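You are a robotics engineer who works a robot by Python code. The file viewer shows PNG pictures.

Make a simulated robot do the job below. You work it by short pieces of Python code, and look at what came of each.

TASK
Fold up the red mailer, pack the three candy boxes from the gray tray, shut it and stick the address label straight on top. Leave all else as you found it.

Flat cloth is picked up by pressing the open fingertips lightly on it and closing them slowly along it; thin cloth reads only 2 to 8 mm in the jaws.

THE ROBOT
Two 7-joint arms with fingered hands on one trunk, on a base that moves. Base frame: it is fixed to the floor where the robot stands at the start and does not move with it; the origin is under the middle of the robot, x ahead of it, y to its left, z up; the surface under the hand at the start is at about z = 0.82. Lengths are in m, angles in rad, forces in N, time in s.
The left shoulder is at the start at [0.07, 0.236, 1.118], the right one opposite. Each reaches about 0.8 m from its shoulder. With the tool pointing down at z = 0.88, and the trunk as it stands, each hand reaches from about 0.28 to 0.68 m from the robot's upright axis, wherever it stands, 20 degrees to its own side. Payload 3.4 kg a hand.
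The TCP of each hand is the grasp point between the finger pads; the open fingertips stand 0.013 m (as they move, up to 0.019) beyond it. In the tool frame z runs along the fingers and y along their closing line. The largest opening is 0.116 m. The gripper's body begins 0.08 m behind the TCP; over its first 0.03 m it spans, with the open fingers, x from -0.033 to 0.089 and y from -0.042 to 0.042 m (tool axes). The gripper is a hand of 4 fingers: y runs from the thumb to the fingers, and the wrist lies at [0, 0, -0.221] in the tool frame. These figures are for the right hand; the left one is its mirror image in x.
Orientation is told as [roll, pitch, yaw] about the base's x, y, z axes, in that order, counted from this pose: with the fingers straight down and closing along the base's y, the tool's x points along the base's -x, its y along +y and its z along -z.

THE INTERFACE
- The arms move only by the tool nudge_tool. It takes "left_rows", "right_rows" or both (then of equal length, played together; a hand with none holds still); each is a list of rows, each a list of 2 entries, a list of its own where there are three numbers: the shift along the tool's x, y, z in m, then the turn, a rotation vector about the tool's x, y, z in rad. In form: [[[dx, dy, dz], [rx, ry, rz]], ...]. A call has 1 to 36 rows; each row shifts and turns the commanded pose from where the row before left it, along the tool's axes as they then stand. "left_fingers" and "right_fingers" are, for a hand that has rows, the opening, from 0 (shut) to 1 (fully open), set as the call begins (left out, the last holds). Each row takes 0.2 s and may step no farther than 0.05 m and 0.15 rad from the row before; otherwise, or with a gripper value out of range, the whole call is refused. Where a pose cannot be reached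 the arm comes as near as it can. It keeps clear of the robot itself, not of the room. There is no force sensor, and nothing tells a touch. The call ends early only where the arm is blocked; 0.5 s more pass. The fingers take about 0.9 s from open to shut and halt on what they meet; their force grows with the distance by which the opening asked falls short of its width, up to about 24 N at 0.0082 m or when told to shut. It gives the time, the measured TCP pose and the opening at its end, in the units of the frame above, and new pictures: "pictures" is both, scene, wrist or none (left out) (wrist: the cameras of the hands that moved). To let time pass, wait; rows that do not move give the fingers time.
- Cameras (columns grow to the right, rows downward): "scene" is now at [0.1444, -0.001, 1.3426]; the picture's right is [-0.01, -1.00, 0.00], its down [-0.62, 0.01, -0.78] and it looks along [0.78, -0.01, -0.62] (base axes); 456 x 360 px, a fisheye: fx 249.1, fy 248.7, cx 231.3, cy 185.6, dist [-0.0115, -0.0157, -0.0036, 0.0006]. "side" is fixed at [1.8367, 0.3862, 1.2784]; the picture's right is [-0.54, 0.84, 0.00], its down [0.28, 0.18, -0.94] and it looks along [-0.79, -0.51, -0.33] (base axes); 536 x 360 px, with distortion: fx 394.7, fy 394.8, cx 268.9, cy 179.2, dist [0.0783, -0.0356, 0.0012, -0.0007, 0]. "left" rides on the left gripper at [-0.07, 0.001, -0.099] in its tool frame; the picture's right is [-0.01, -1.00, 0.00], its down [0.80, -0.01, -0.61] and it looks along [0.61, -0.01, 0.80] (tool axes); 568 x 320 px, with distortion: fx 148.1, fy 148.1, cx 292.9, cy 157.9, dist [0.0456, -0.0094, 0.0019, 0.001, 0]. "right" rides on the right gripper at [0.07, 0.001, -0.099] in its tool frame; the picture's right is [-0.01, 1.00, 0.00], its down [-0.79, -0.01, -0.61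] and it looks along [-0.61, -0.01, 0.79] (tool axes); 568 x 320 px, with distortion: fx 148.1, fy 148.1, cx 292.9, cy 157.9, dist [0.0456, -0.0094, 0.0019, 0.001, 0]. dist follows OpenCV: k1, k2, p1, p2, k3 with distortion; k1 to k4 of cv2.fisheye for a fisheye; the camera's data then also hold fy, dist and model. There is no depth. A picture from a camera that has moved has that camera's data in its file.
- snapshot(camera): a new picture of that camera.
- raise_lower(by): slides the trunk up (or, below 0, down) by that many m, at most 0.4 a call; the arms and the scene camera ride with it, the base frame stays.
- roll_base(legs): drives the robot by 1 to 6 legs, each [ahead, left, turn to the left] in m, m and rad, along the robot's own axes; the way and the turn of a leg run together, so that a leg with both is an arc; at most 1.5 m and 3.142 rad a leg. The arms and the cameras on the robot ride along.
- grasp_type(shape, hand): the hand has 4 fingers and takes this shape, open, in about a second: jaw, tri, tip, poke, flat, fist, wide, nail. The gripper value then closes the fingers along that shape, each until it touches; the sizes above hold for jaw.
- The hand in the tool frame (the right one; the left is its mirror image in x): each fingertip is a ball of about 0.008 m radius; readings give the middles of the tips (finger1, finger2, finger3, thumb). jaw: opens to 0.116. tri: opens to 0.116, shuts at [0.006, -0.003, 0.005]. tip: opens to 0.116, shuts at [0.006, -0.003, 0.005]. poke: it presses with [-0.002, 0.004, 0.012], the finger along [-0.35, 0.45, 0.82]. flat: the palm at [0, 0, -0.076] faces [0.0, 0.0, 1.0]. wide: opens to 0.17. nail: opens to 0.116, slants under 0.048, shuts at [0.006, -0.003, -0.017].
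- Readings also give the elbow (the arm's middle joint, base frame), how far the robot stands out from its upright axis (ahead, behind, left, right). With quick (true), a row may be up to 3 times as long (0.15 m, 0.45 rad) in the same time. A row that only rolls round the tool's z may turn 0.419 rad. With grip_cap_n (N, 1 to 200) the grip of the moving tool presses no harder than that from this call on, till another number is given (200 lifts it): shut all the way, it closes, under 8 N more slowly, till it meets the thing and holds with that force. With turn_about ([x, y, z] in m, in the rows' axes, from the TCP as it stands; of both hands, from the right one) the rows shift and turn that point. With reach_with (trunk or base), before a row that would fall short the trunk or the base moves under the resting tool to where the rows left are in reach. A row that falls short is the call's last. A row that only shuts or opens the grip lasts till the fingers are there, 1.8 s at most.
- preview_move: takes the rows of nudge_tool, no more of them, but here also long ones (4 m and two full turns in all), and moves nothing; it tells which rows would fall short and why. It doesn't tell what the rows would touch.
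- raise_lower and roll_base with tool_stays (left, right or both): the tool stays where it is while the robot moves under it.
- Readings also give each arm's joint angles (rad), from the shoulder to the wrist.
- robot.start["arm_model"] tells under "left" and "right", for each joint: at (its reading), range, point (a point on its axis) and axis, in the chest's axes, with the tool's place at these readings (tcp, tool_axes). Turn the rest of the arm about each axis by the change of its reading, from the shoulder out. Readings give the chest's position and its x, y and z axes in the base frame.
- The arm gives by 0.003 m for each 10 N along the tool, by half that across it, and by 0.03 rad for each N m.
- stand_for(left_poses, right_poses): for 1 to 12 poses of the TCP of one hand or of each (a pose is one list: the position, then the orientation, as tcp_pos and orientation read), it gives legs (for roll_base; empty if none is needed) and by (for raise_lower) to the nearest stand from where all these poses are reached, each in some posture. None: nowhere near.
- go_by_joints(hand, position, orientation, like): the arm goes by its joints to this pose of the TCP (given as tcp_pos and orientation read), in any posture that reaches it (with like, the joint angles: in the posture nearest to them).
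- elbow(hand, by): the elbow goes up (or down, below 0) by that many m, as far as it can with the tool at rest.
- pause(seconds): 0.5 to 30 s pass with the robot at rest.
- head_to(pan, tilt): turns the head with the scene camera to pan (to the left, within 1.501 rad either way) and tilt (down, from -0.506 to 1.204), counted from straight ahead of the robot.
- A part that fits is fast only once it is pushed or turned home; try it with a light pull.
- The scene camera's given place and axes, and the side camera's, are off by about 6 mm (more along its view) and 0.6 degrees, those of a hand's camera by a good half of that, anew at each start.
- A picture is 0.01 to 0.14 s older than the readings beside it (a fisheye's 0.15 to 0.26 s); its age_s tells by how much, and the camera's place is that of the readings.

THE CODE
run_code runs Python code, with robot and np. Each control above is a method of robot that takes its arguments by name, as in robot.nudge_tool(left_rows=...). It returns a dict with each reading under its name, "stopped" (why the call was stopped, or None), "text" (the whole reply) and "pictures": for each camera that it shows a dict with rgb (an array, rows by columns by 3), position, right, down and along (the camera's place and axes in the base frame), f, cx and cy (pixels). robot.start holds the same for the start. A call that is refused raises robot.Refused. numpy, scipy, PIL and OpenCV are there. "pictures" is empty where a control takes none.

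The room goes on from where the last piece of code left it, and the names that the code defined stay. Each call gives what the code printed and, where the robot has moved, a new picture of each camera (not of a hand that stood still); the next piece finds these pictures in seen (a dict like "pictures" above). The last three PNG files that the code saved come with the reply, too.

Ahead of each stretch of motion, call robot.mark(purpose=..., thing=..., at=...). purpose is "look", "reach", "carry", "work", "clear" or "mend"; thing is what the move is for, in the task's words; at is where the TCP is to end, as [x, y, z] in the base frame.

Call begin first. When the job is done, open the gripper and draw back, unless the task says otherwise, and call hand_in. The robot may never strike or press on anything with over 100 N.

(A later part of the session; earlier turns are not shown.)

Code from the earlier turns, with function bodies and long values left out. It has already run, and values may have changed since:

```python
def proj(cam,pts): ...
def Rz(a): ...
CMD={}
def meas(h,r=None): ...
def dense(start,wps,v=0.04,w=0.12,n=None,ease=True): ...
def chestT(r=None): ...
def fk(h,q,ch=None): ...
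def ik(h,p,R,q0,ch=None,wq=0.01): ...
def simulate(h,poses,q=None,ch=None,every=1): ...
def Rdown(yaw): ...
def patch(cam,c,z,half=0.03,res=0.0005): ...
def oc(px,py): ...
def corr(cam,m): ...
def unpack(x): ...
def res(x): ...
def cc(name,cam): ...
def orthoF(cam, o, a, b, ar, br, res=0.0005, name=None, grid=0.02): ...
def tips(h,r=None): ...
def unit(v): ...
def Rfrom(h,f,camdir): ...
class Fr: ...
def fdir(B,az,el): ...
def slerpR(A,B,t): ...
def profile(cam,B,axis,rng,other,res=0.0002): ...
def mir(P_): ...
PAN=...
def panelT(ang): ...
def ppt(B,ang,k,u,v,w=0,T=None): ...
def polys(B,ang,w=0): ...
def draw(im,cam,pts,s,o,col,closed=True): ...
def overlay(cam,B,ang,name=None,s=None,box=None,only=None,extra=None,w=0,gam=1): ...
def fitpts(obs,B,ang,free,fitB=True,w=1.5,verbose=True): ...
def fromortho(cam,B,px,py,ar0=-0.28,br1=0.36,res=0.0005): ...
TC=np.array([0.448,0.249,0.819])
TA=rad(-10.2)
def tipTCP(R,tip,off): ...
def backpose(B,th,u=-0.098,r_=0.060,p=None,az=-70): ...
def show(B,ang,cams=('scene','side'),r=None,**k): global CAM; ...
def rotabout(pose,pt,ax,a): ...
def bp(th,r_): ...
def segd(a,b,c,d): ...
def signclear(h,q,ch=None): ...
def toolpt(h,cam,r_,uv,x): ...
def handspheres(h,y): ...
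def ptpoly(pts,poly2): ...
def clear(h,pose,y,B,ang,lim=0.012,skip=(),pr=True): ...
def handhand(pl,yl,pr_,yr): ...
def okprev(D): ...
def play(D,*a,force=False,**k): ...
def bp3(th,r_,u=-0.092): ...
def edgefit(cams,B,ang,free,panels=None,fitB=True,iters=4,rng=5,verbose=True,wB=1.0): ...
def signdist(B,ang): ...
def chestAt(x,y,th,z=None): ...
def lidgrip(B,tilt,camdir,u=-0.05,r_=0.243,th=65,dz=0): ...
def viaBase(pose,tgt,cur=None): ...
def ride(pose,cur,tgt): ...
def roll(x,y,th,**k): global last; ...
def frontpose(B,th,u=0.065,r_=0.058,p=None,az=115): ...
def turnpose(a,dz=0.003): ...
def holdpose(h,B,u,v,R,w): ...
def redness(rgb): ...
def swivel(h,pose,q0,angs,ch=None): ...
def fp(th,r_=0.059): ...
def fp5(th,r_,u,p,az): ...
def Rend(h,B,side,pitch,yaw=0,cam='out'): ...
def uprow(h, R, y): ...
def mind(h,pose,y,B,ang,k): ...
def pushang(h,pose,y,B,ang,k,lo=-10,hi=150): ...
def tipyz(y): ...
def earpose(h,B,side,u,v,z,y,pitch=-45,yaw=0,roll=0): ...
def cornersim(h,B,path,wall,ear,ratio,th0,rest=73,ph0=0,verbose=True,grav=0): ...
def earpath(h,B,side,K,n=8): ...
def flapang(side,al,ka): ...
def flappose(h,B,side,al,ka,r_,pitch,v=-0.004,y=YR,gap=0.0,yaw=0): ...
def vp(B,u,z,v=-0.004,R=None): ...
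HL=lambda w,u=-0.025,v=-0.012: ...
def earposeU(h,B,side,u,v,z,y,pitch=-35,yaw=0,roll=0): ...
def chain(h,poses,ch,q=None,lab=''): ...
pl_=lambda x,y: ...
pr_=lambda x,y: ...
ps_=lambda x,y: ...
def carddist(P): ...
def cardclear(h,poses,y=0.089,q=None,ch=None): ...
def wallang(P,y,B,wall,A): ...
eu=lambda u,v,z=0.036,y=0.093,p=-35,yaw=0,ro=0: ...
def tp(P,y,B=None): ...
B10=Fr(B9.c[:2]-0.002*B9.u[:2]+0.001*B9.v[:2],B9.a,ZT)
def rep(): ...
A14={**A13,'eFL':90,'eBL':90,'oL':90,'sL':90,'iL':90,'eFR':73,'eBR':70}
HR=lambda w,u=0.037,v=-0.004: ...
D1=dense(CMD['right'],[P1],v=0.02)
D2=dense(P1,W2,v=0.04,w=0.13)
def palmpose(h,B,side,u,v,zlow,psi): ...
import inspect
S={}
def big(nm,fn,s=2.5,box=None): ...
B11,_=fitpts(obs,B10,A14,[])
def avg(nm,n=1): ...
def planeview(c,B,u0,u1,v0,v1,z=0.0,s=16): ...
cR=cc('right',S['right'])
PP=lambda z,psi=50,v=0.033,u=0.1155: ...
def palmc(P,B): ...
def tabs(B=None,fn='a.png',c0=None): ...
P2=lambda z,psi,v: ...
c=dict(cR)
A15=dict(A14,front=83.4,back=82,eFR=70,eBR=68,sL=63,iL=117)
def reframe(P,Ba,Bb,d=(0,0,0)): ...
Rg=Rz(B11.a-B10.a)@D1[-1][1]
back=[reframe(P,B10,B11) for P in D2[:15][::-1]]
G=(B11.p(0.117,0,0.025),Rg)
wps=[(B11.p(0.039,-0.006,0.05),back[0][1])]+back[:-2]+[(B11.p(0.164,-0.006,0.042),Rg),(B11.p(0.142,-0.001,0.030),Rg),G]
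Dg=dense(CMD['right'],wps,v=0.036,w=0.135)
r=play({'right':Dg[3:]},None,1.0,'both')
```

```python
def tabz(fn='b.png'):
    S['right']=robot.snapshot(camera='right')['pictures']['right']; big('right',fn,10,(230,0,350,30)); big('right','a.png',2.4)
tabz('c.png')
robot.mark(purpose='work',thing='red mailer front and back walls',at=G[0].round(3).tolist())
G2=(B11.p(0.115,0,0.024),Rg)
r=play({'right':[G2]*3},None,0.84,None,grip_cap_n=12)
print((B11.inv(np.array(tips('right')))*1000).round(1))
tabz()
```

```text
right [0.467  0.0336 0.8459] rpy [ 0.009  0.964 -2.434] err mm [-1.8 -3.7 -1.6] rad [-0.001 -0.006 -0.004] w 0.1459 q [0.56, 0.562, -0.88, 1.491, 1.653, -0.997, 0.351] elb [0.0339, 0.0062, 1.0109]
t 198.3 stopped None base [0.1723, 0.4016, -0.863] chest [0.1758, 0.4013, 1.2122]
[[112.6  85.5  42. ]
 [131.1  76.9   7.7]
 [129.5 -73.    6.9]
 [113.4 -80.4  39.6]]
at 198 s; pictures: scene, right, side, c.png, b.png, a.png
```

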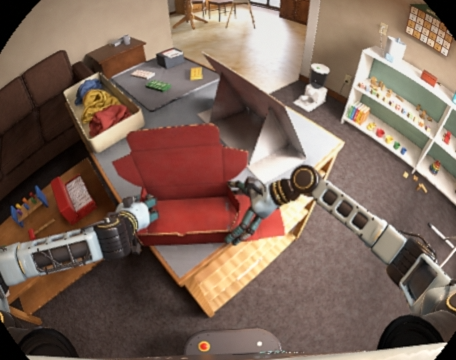

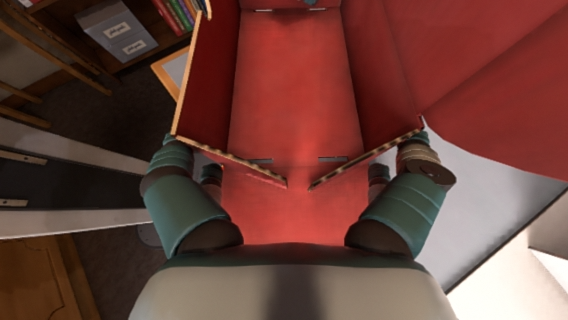

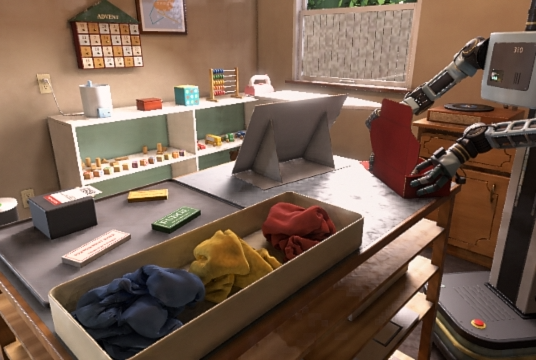

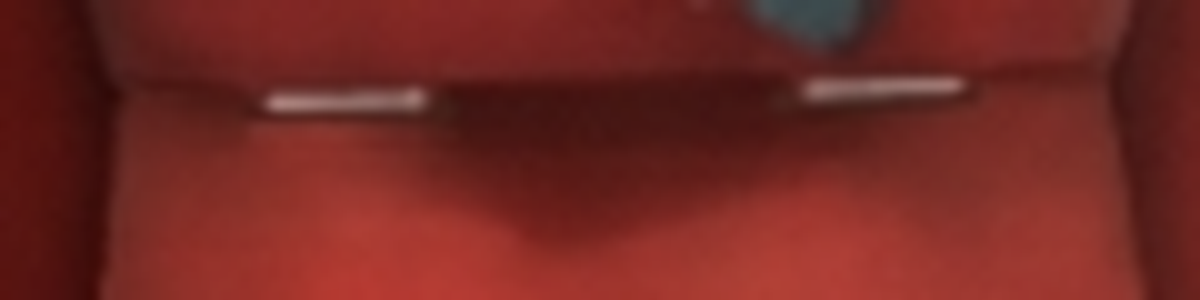

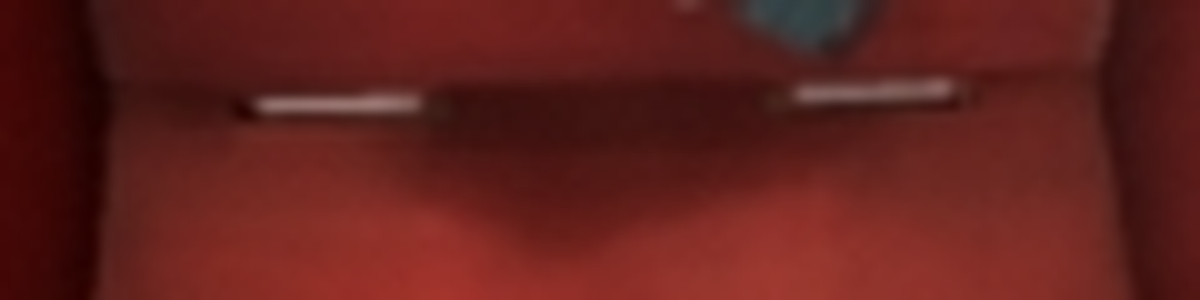

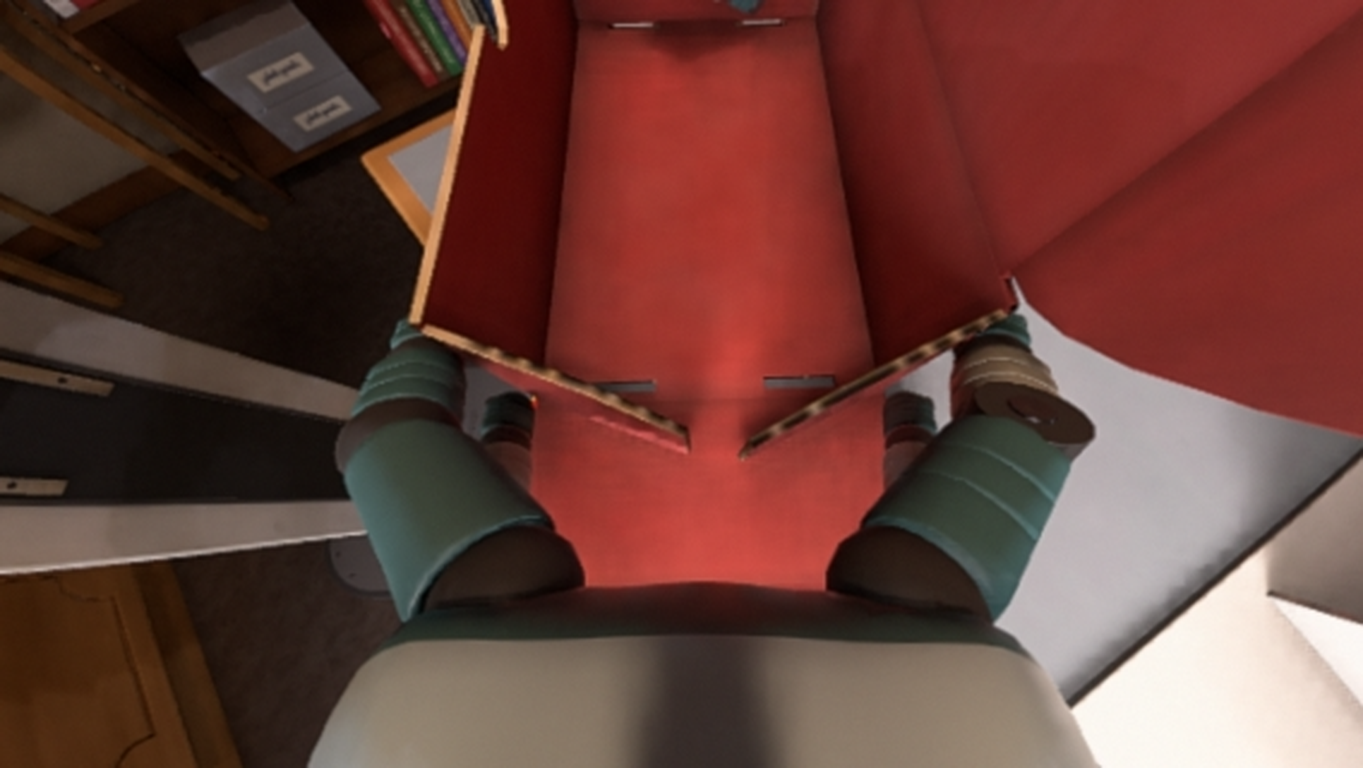

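```python
robot.mark(purpose='work',thing='red mailer left wall tabs',at=P2(0.009,54,0.035)[0].round(3).tolist())
r=play({'left':[P2(0.016,52,0.034),P2(0.012,53,0.0345),P2(0.009,54,0.035),P2(0.009,54,0.035)]},0.0,None,None,grip_cap_n=2.5)
print((B11.inv(np.array(tips('left')))*1000).round(1),palmc(meas('left'),B11))
print([l for l in r['text'].split('\n') if not l.startswith(('left_','right_'))])
tabz()
S['left']=robot.snapshot(camera='left')['pictures']['left']; big('left','c.png',2.2)
```

```text
left [0.6664 0.1587 0.8567] rpy [0.003 0.888 2.262] err mm [ 0.3 -2.4  7.7] rad [ 0.041  0.036 -0.015] w 0.0079 q [0.771, 1.073, -1.449, 2.091, -0.01, -1.0, -0.059] elb [0.6426, 0.5628, 1.0987]
t 199.8 stopped None base [0.1724, 0.4016, -0.863] chest [0.1725, 0.402, 1.212]
[[-100.4   26.6   15.4]
 [-100.9   49.9   45.4]
 [-123.    50.8   45.6]
 [-123.2   26.9   17. ]] [-115.6  -51.    64.8]
['time_s: 199.8', "left joints allow a turn about the tool's z of: [3.665, -4.712]", 'trunk travel left (down, up): [-0.714, 0.226]', 'robot x, y, heading: [0.1724, 0.4016, -0.863]', 'stands out: [0.563, 0.263, 0.528, 0.441]', 'chest position: [0.1725, 0.402, 1.212]', 'chest axes: [[0.6467, -0.7628, 0.0004], [0.7628, 0.6467, 0.0006], [-0.0007, 0.0, 1.0]]', 'head pan, tilt: [-0.051, 0.918]']
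at 200 s; pictures: scene, side, b.png, a.png, c.png
```

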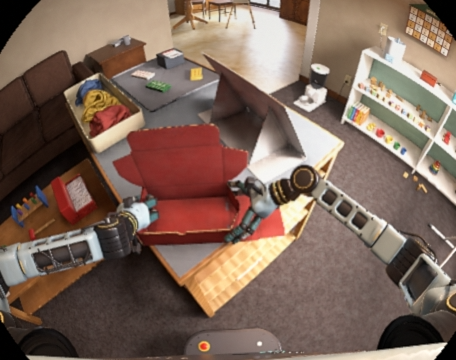

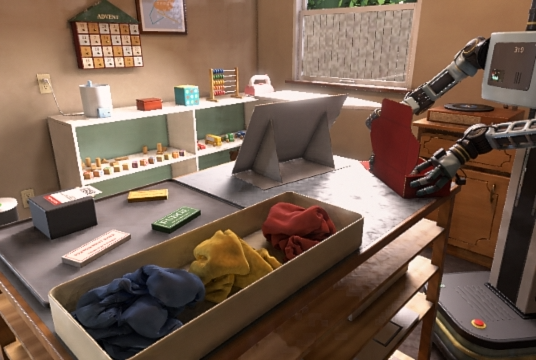

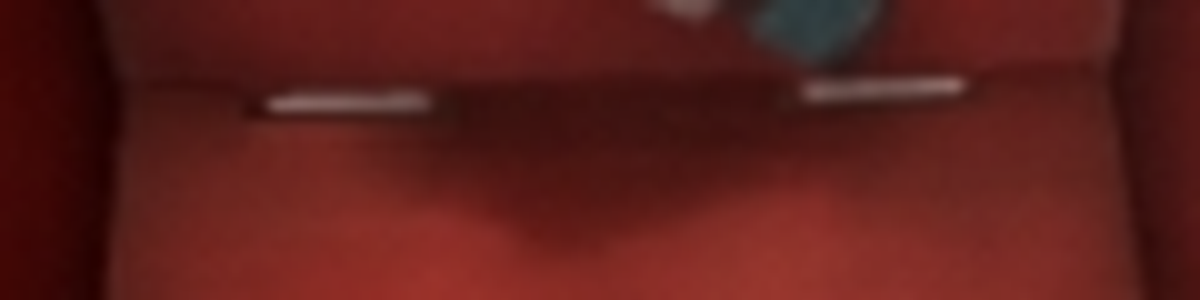

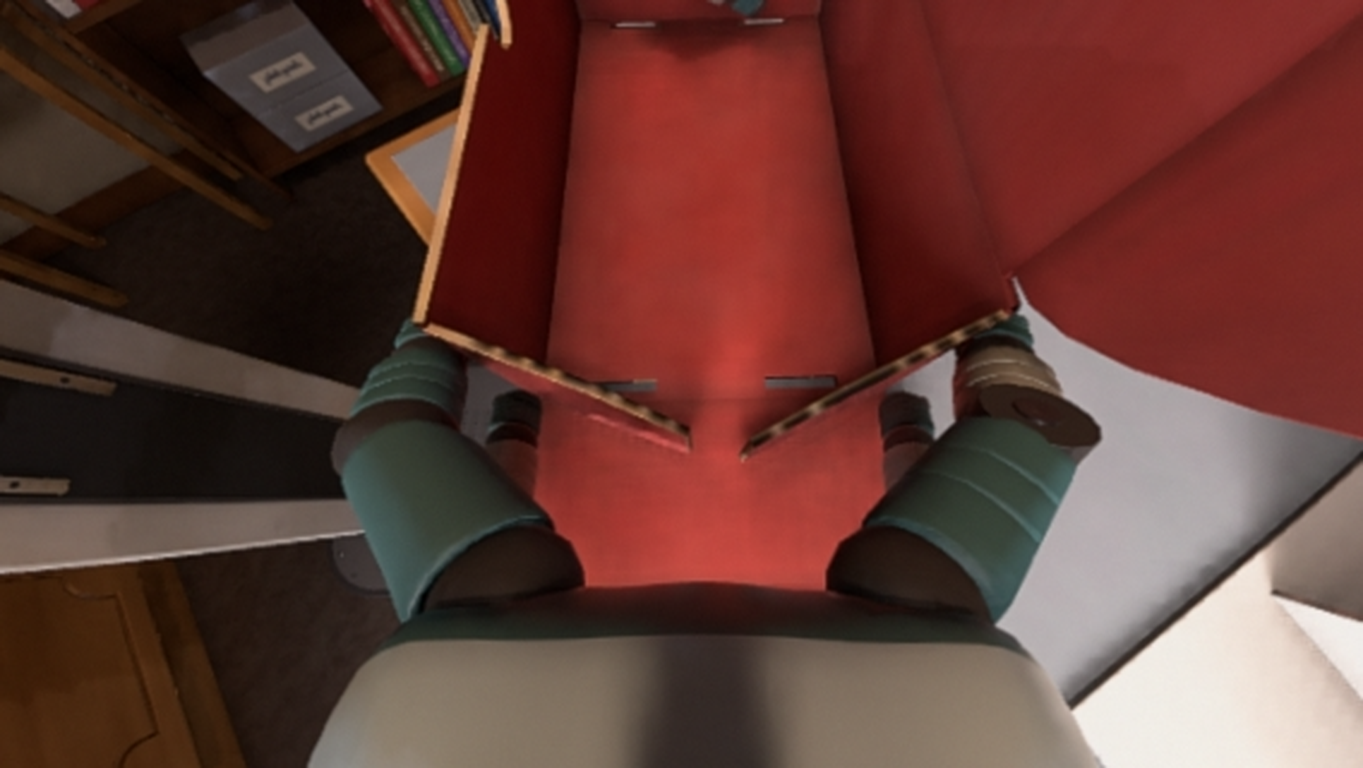

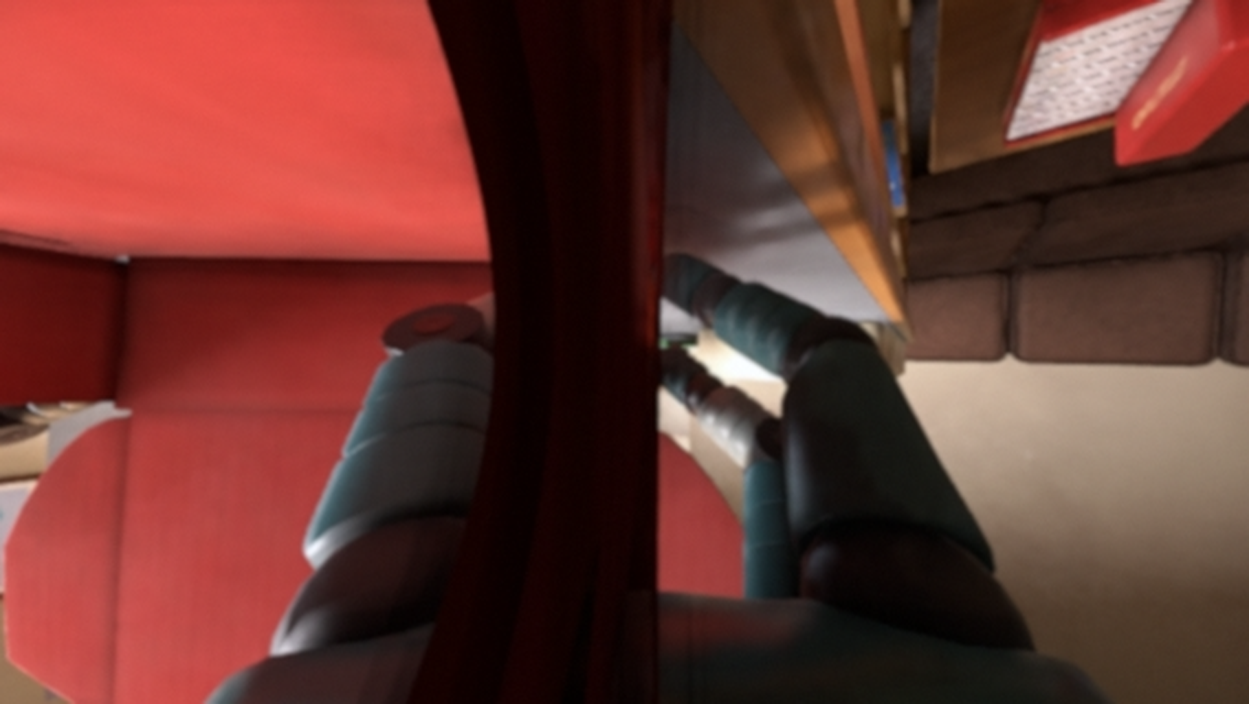

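```python
def tabm():
    im=S['right']['rgb'].astype(float); Y=im[...,1]; out=[]
    for x0,x1 in ((259,270),(313,324)):
        p=Y[3:17,x0:x1].mean(1); w=np.clip(p-p[:3].mean()-8,0,None); out.append((round(float((w*np.arange(3,17)).sum()/max(w.sum(),1e-6)),2),round(float(w.sum())),np.round(im[9:15,x0:x1,0].mean(1)).astype(int).tolist()))
    p=im[154:166,328:338,0].mean(1); w=np.clip(p[:2].mean()-p,0,None); out.append(round(float((w*np.arange(154,166)).sum()/w.sum()),2))
    print(out)
tabm()
robot.mark(purpose='mend',thing='red mailer left wall tabs',at=P2(0.0185,51,0.034)[0].round(3).tolist())
r=play({'left':[P2(0.014,52,0.0345),P2(0.019,51,0.034)]},None,None,None,quiet=True)
r=play({'left':[P2(0.019,51,0.034)]*2},0.053,None,None,grip_cap_n=5)
print((B11.inv(np.array(tips('left')))*1000).round(1),palmc(meas('left'),B11))
tabz(); tabm()
S['left']=robot.snapshot(camera='left')['pictures']['left']; big('left','c.png',2.2)
```

```text
[(9.78, 83, [99, 123, 76, 89, 102, 103]), (8.39, 69, [96, 66, 71, 79, 83, 86]), 160.69]
left [0.6661 0.1588 0.859 ] rpy [0.004 0.891 2.271] err mm [ 0.6 -3.   0.5] rad [-0.002  0.001 -0.007] w 0.0094 q [0.768, 1.077, -1.443, 2.101, -0.012, -1.011, -0.058] elb [0.6458, 0.567, 1.0992]
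t 201.9 stopped None base [0.1723, 0.4016, -0.863] chest [0.1752, 0.3997, 1.2131]
[[ -98.1   26.3   17.6]
 [ -99.    50.2   47.2]
 [-125.3   49.7   48. ]
 [-123.8   27.1   17.6]] [-114.7  -51.4   66.9]
[(10.51, 123, [100, 145, 137, 99, 106, 112]), (9.09, 86, [153, 99, 78, 86, 91, 95]), 160.51]
at 202 s; pictures: scene, side, b.png, a.png, c.png
```

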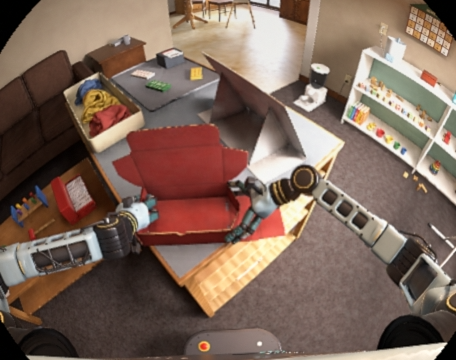

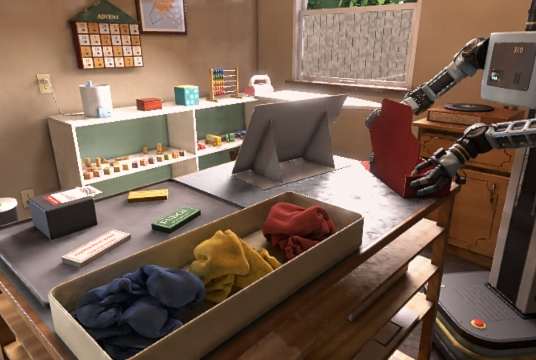

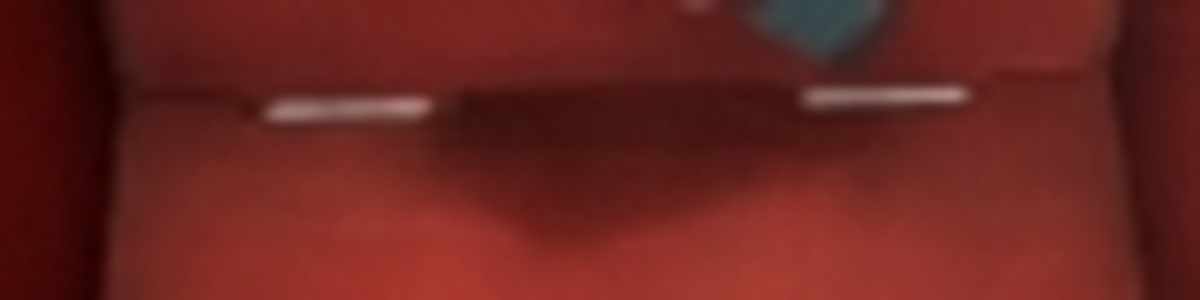

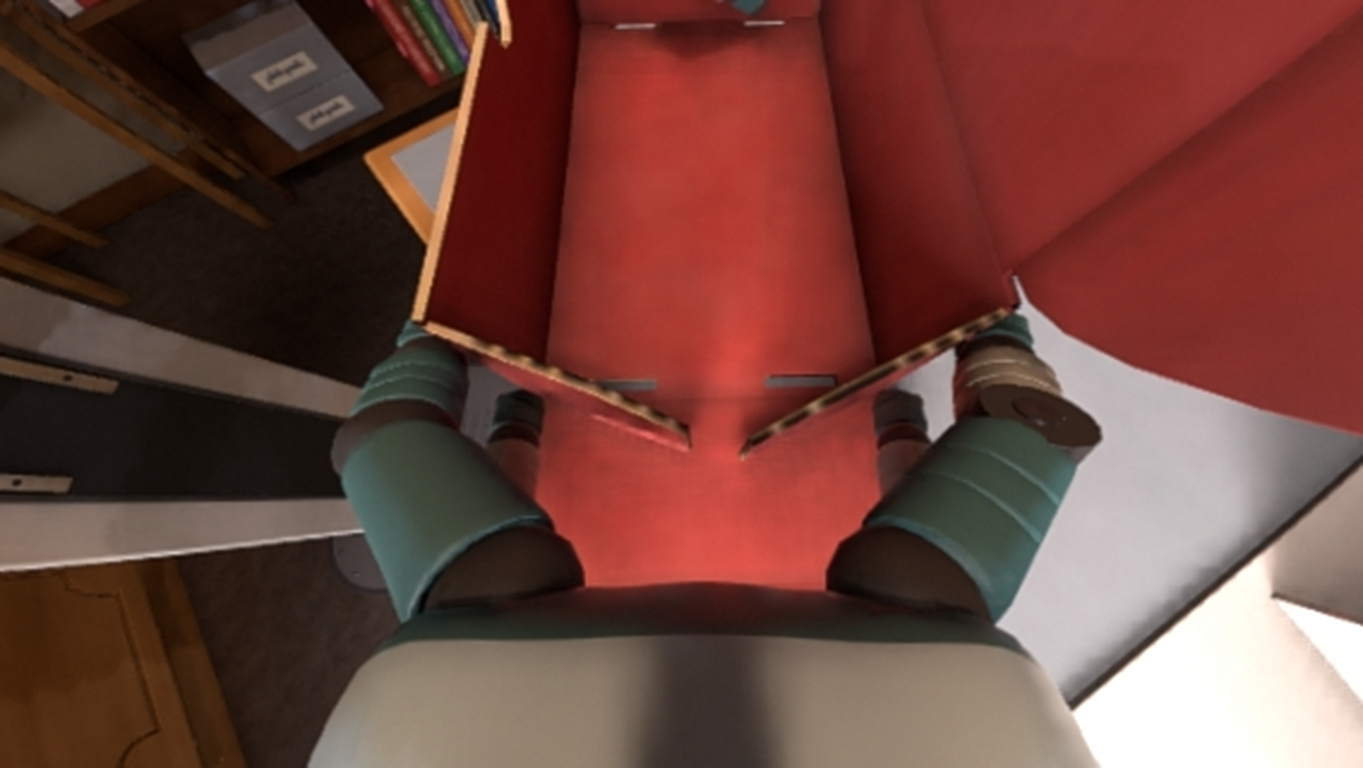

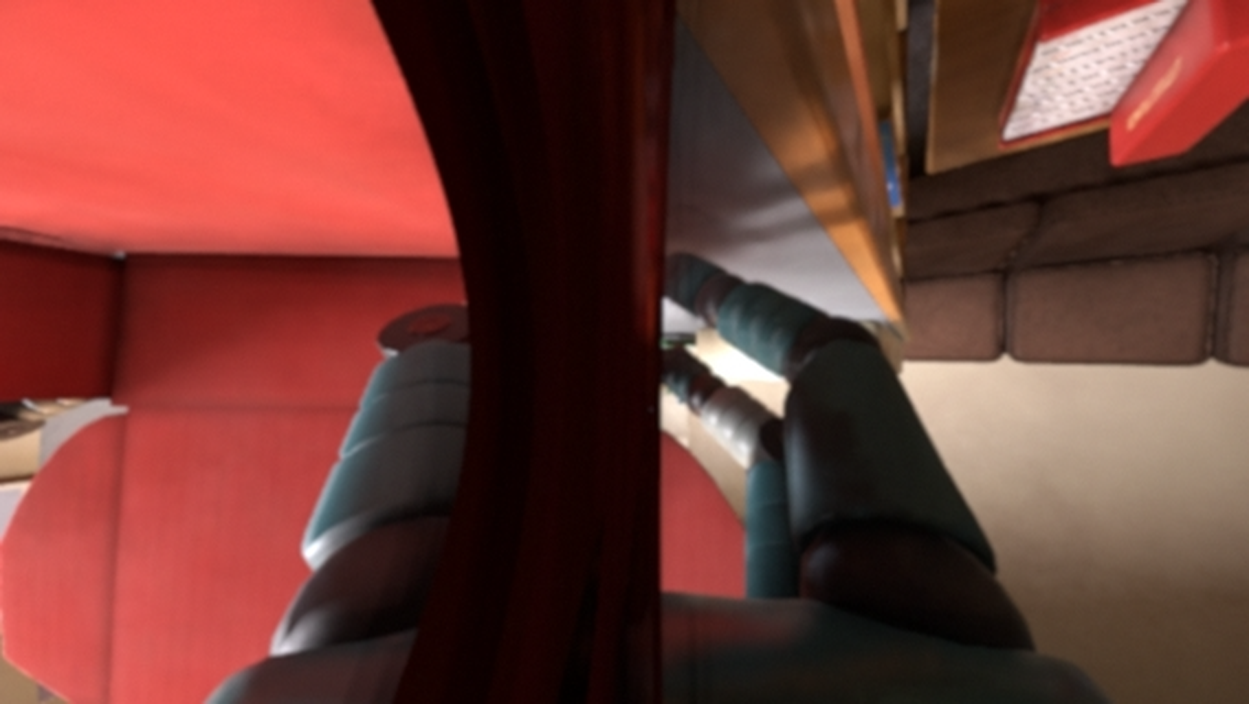

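```python
robot.mark(purpose='work',thing='red mailer left wall tabs',at=P2(0.0185,51,0.034)[0].round(3).tolist())
r=play({'left':[P2(0.0185,51,0.034)]*2},0.034,None,None,grip_cap_n=5)
print((B11.inv(np.array(tips('left')))*1000).round(1),palmc(meas('left'),B11))
tabz(); tabm()
S['left']=robot.snapshot(camera='left')['pictures']['left']; big('left','c.png',2.2)
def wallw():
    im=S['left']['rgb'].astype(float); out=[]
    for y in (3,40,80):
        p=im[y-2:y+3,:,:].mean(0).sum(1); g=np.diff(p)
        i=150+np.argmin(g[150:250]); j=285+np.argmax(g[285:330])
        f=lambda i,s:(np.clip(s*g[i-2:i+3],0,None)*np.arange(i-2,i+3)).sum()/np.clip(s*g[i-2:i+3],0,None).sum()
        out.append((round(float(f(i,-1)),1),round(float(f(j,1)),1)))
    print(out)
wallw()
```

```text
left [0.6665 0.1588 0.8587] rpy [0.004 0.889 2.268] err mm [ 1.  -3.   0.7] rad [-0.001  0.003 -0.01 ] w 0.0089 q [0.77, 1.077, -1.443, 2.1, -0.009, -1.012, -0.059] elb [0.6415, 0.5635, 1.0994]
t 202.8 stopped None base [0.1723, 0.4016, -0.863] chest [0.1755, 0.3996, 1.213]
[[-100.8   25.8   18.5]
 [-101.    50.7   47.4]
 [-122.9   50.7   47.1]
 [-123.    26.5   17.7]] [-115.3  -51.1   66.7]
[(9.74, 154, [167, 119, 89, 112, 124, 124]), (7.92, 95, [90, 81, 96, 100, 107, 108]), 160.57]
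[(194.8, 304.9), (206.2, 302.7), (216.5, 301.6)]
at 203 s; pictures: scene, side, b.png, a.png, c.png
```

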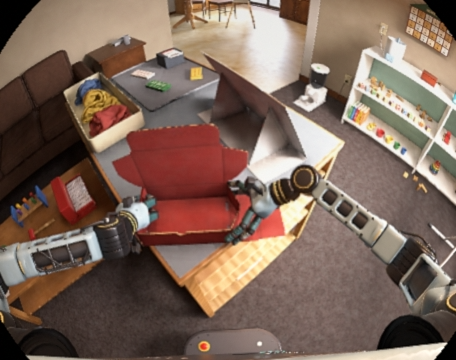

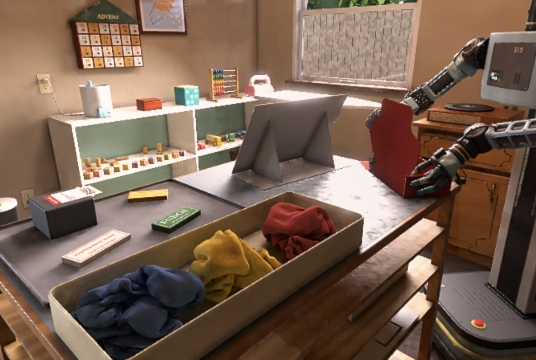

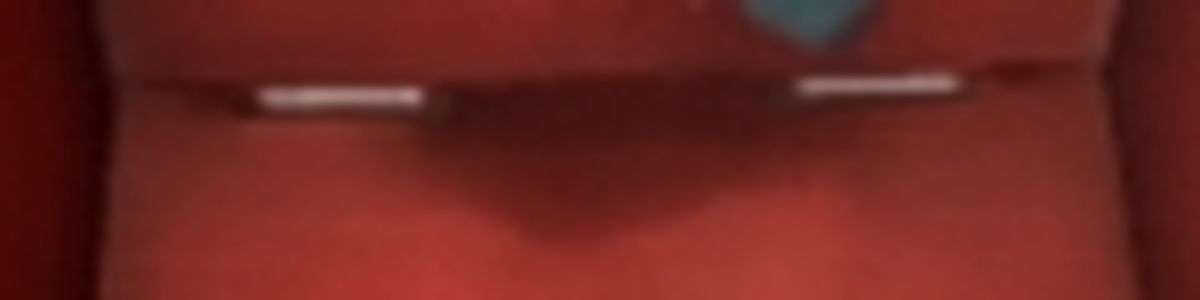

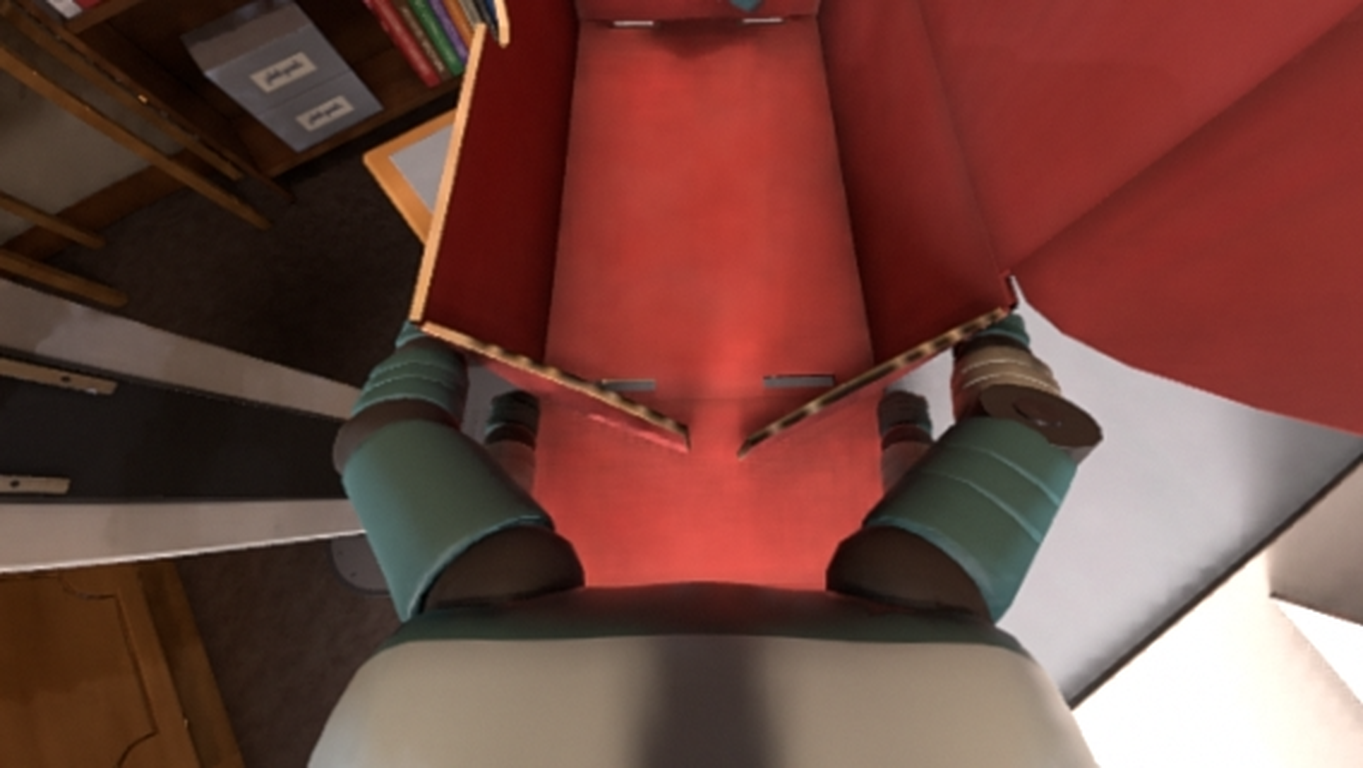

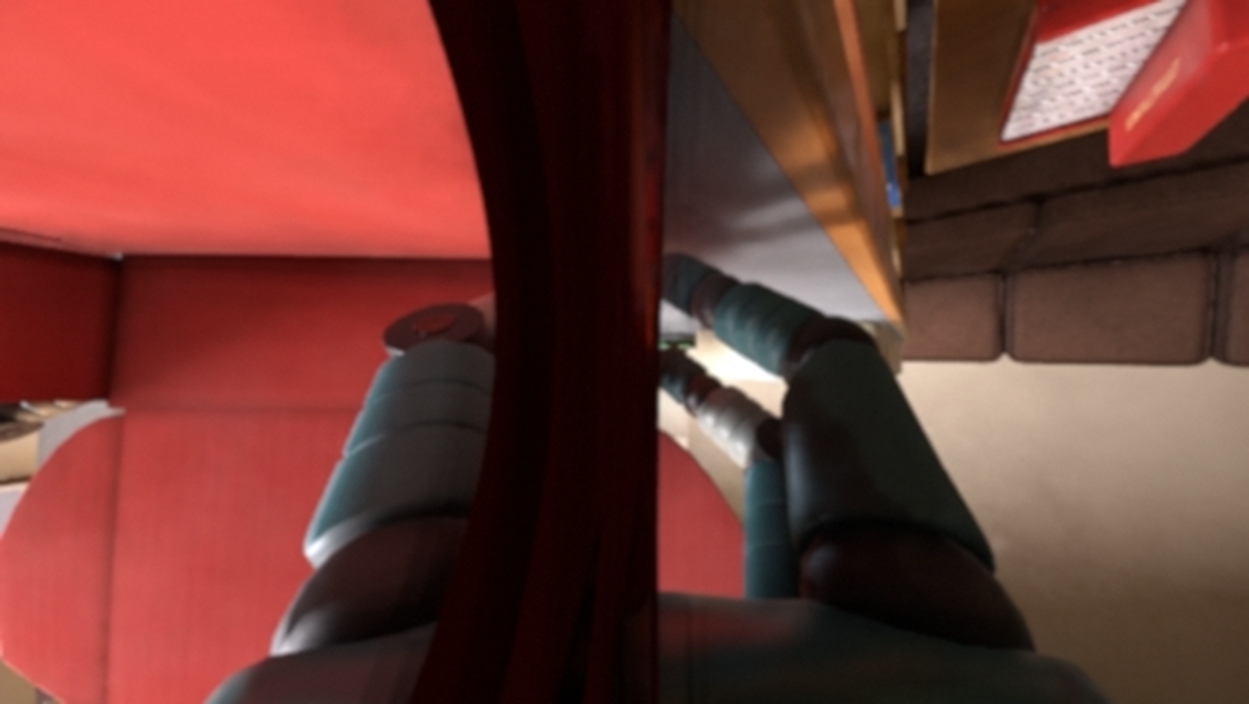

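```python
P3=lambda z,u,psi=51,v=0.034: palmpose('left',B11,-1,u,v,z,psi)
robot.mark(purpose='mend',thing='red mailer left wall tabs',at=P3(0.019,0.1175)[0].round(3).tolist())
r=play({'left':[P3(0.0195,0.1155),P3(0.0195,0.1165),P3(0.0195,0.1175)]},0.053,None,None,grip_cap_n=8)
print((B11.inv(np.array(tips('left')))*1000).round(1),palmc(meas('left'),B11))
tabz(); tabm()
S['left']=robot.snapshot(camera='left')['pictures']['left']; big('left','c.png',2.2); wallw()
```

```text
left [0.668  0.1596 0.8576] rpy [1.000e-03 8.910e-01 2.268e+00] err mm [ 1.  -3.5 -1.4] rad [-0.001 -0.    -0.008] w 0.0097 q [0.768, 1.08, -1.443, 2.1, -0.012, -1.011, -0.058] elb [0.6428, 0.5652, 1.0982]
t 204.0 stopped None base [0.1723, 0.4016, -0.863] chest [0.1755, 0.3995, 1.213]
[[-101.2   26.3   16.5]
 [-101.6   50.9   47. ]
 [-124.6   51.    46. ]
 [-124.9   26.9   16.6]] [-116.7  -50.8   65.5]
[(9.17, 116, [158, 94, 87, 104, 111, 113]), (7.67, 98, [85, 83, 97, 100, 107, 110]), 160.51]
[(195.6, 305.2), (206.9, 303.5), (216.9, 301.9)]
at 204 s; pictures: scene, side, b.png, a.png, c.png
```

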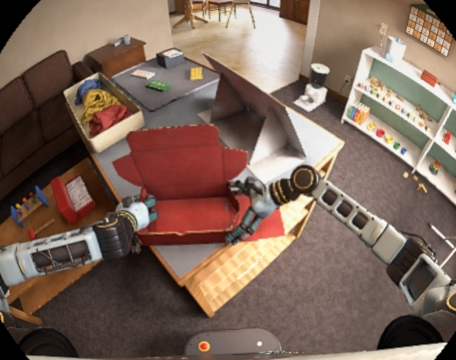

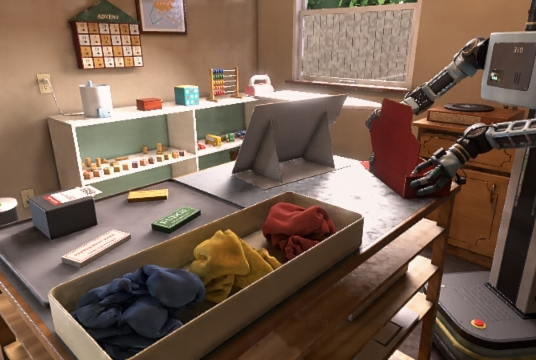

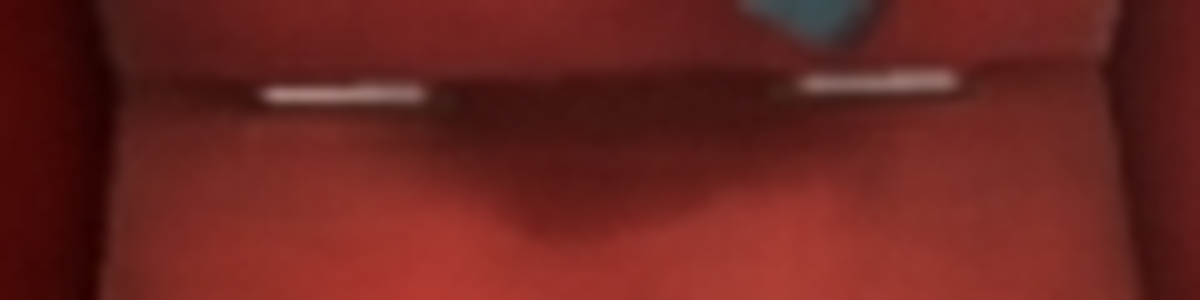

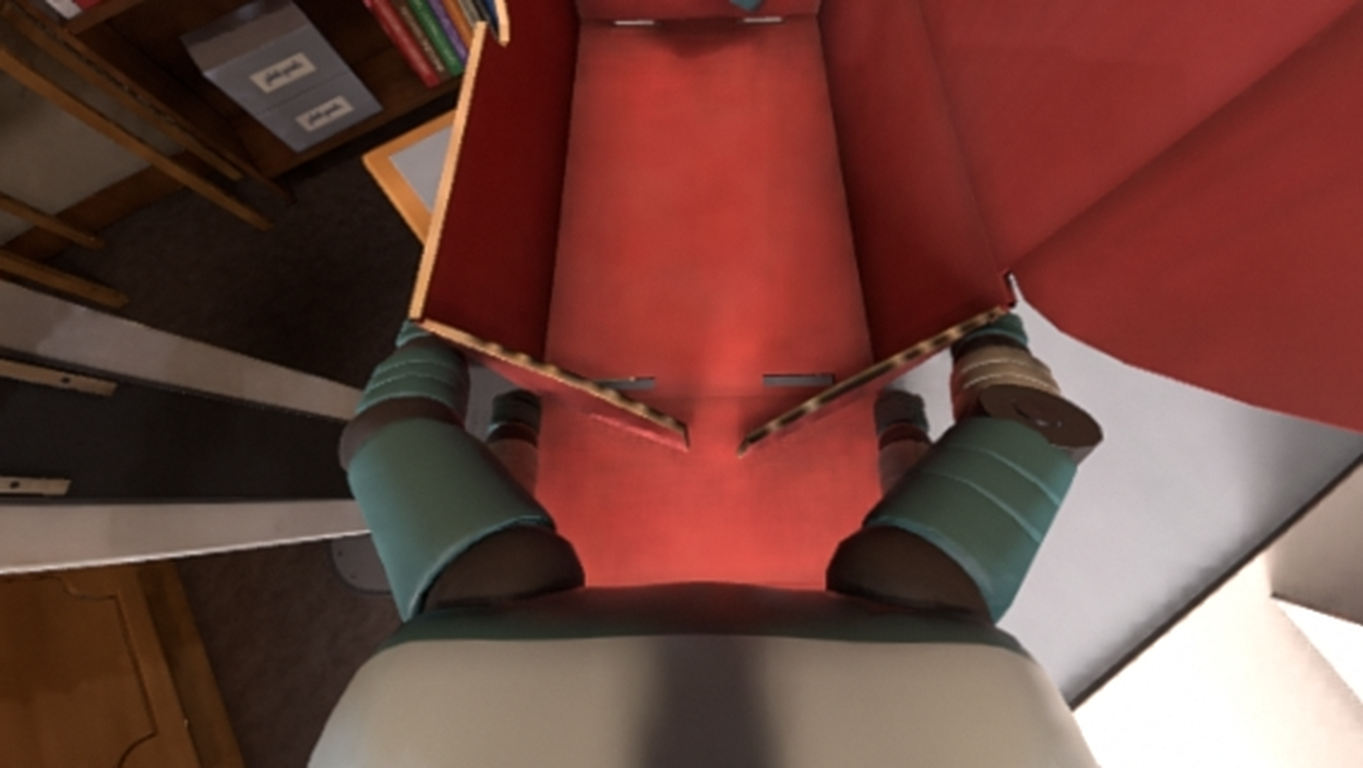

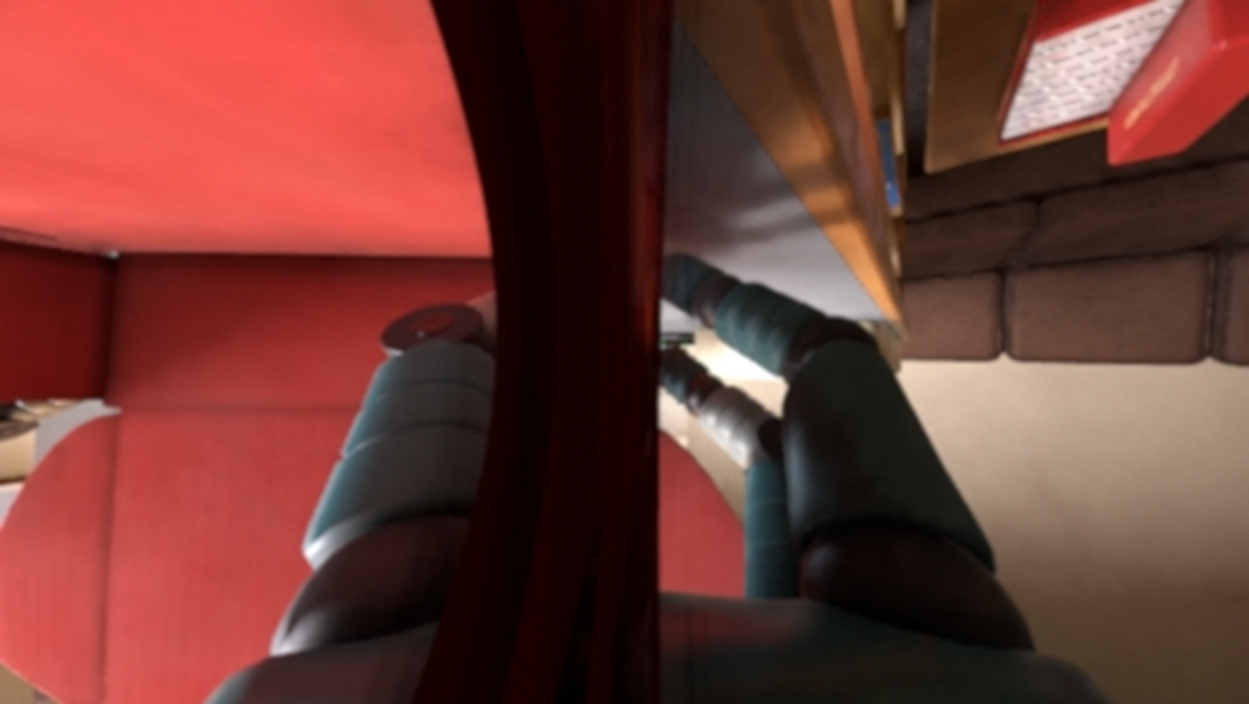

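```python
r=play({'left':[P3(0.020,0.1172)]*4},0.062,None,None,grip_cap_n=8)
print((B11.inv(np.array(tips('left')))*1000).round(1),palmc(meas('left'),B11))
S['left']=robot.snapshot(camera='left')['pictures']['left']; wallw()
import time; time.sleep(1.5)
tabz(); tabm()
S['left']=robot.snapshot(camera='left')['pictures']['left']; big('left','c.png',2.2); wallw()
```

```text
left [0.6682 0.1596 0.8576] rpy [1.000e-03 8.910e-01 2.268e+00] err mm [ 1.4 -3.3 -1.9] rad [-0.001 -0.    -0.008] w 0.0105 q [0.77, 1.08, -1.443, 2.1, -0.01, -1.009, -0.058] elb [0.6428, 0.5652, 1.0982]
t 205.5 stopped None base [0.1723, 0.4016, -0.863] chest [0.1756, 0.3996, 1.213]
[[-101.2   25.7   17.5]
 [-101.8   51.1   47. ]
 [-126.    50.6   46. ]
 [-126.4   26.9   17. ]] [-116.8  -50.6   65.5]
[(196.2, 306.6), (207.6, 304.5), (217.7, 302.5)]
[(8.93, 93, [134, 83, 88, 102, 109, 111]), (7.4, 110, [82, 85, 96, 100, 106, 108]), 160.5]
[(196.2, 306.7), (207.6, 304.5), (217.8, 302.6)]
at 205 s; pictures: scene, side, b.png, a.png, c.png
```

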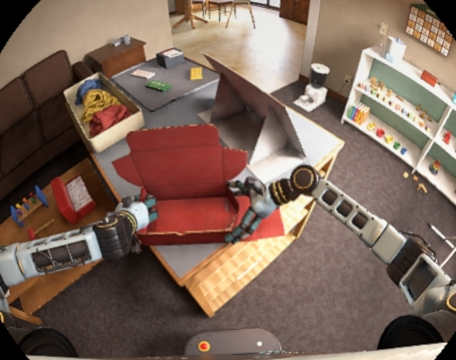

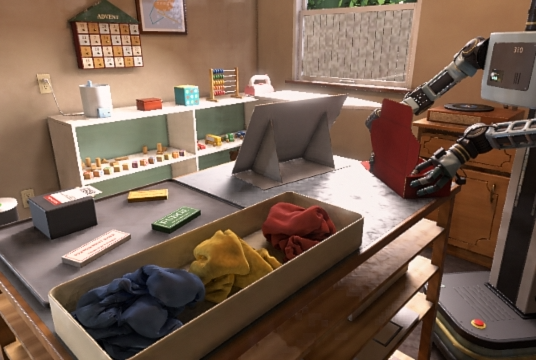

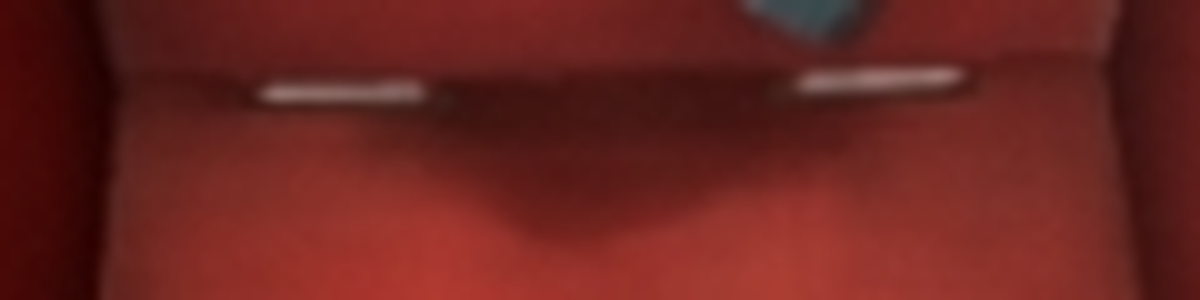

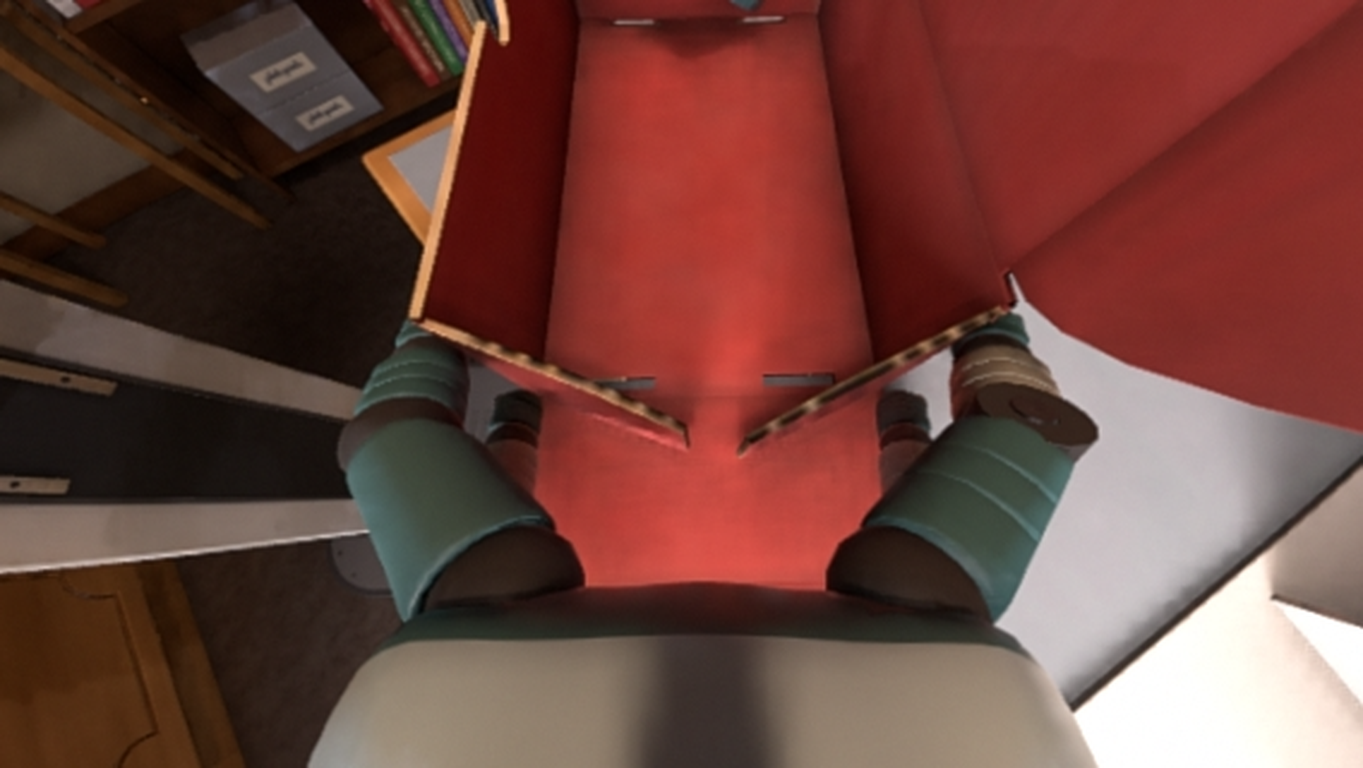

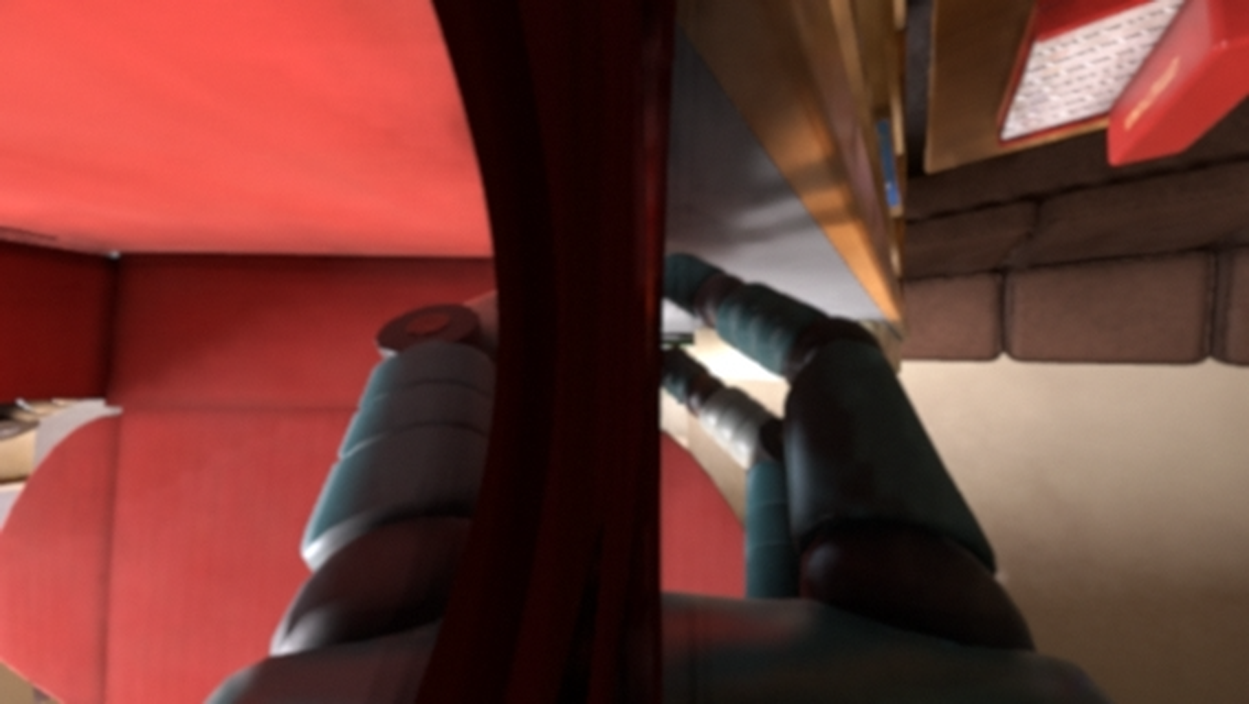

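```python
r=play({'left':[P3(0.020,0.1158)]*2},None,None,None)
print((B11.inv(np.array(tips('left')))*1000).round(1),palmc(meas('left'),B11))
tabz(); tabm()
S['left']=robot.snapshot(camera='left')['pictures']['left']; big('left','c.png',2.2); wallw()
```

```text
left [0.6676 0.1594 0.8577] rpy [1.000e-03 8.910e-01 2.266e+00] err mm [ 1.9 -2.6 -1.8] rad [-0.001 -0.    -0.01 ] w 0.0104 q [0.768, 1.079, -1.443, 2.103, -0.012, -1.012, -0.059] elb [0.6428, 0.5652, 1.0982]
t 206.0 stopped None base [0.1723, 0.4016, -0.863] chest [0.176, 0.3995, 1.213]
[[-101.7   25.6   17.3]
 [-101.1   50.8   47.1]
 [-125.4   50.4   46.1]
 [-125.9   26.7   17.1]] [-116.4  -50.9   65.6]
[(9.06, 117, [158, 96, 81, 92, 99, 100]), (7.73, 96, [80, 76, 87, 91, 96, 98]), 160.51]
[(199.7, 312.3), (210.8, 309.5), (220.7, 307.4)]
at 206 s; pictures: scene, side, b.png, a.png, c.png
```

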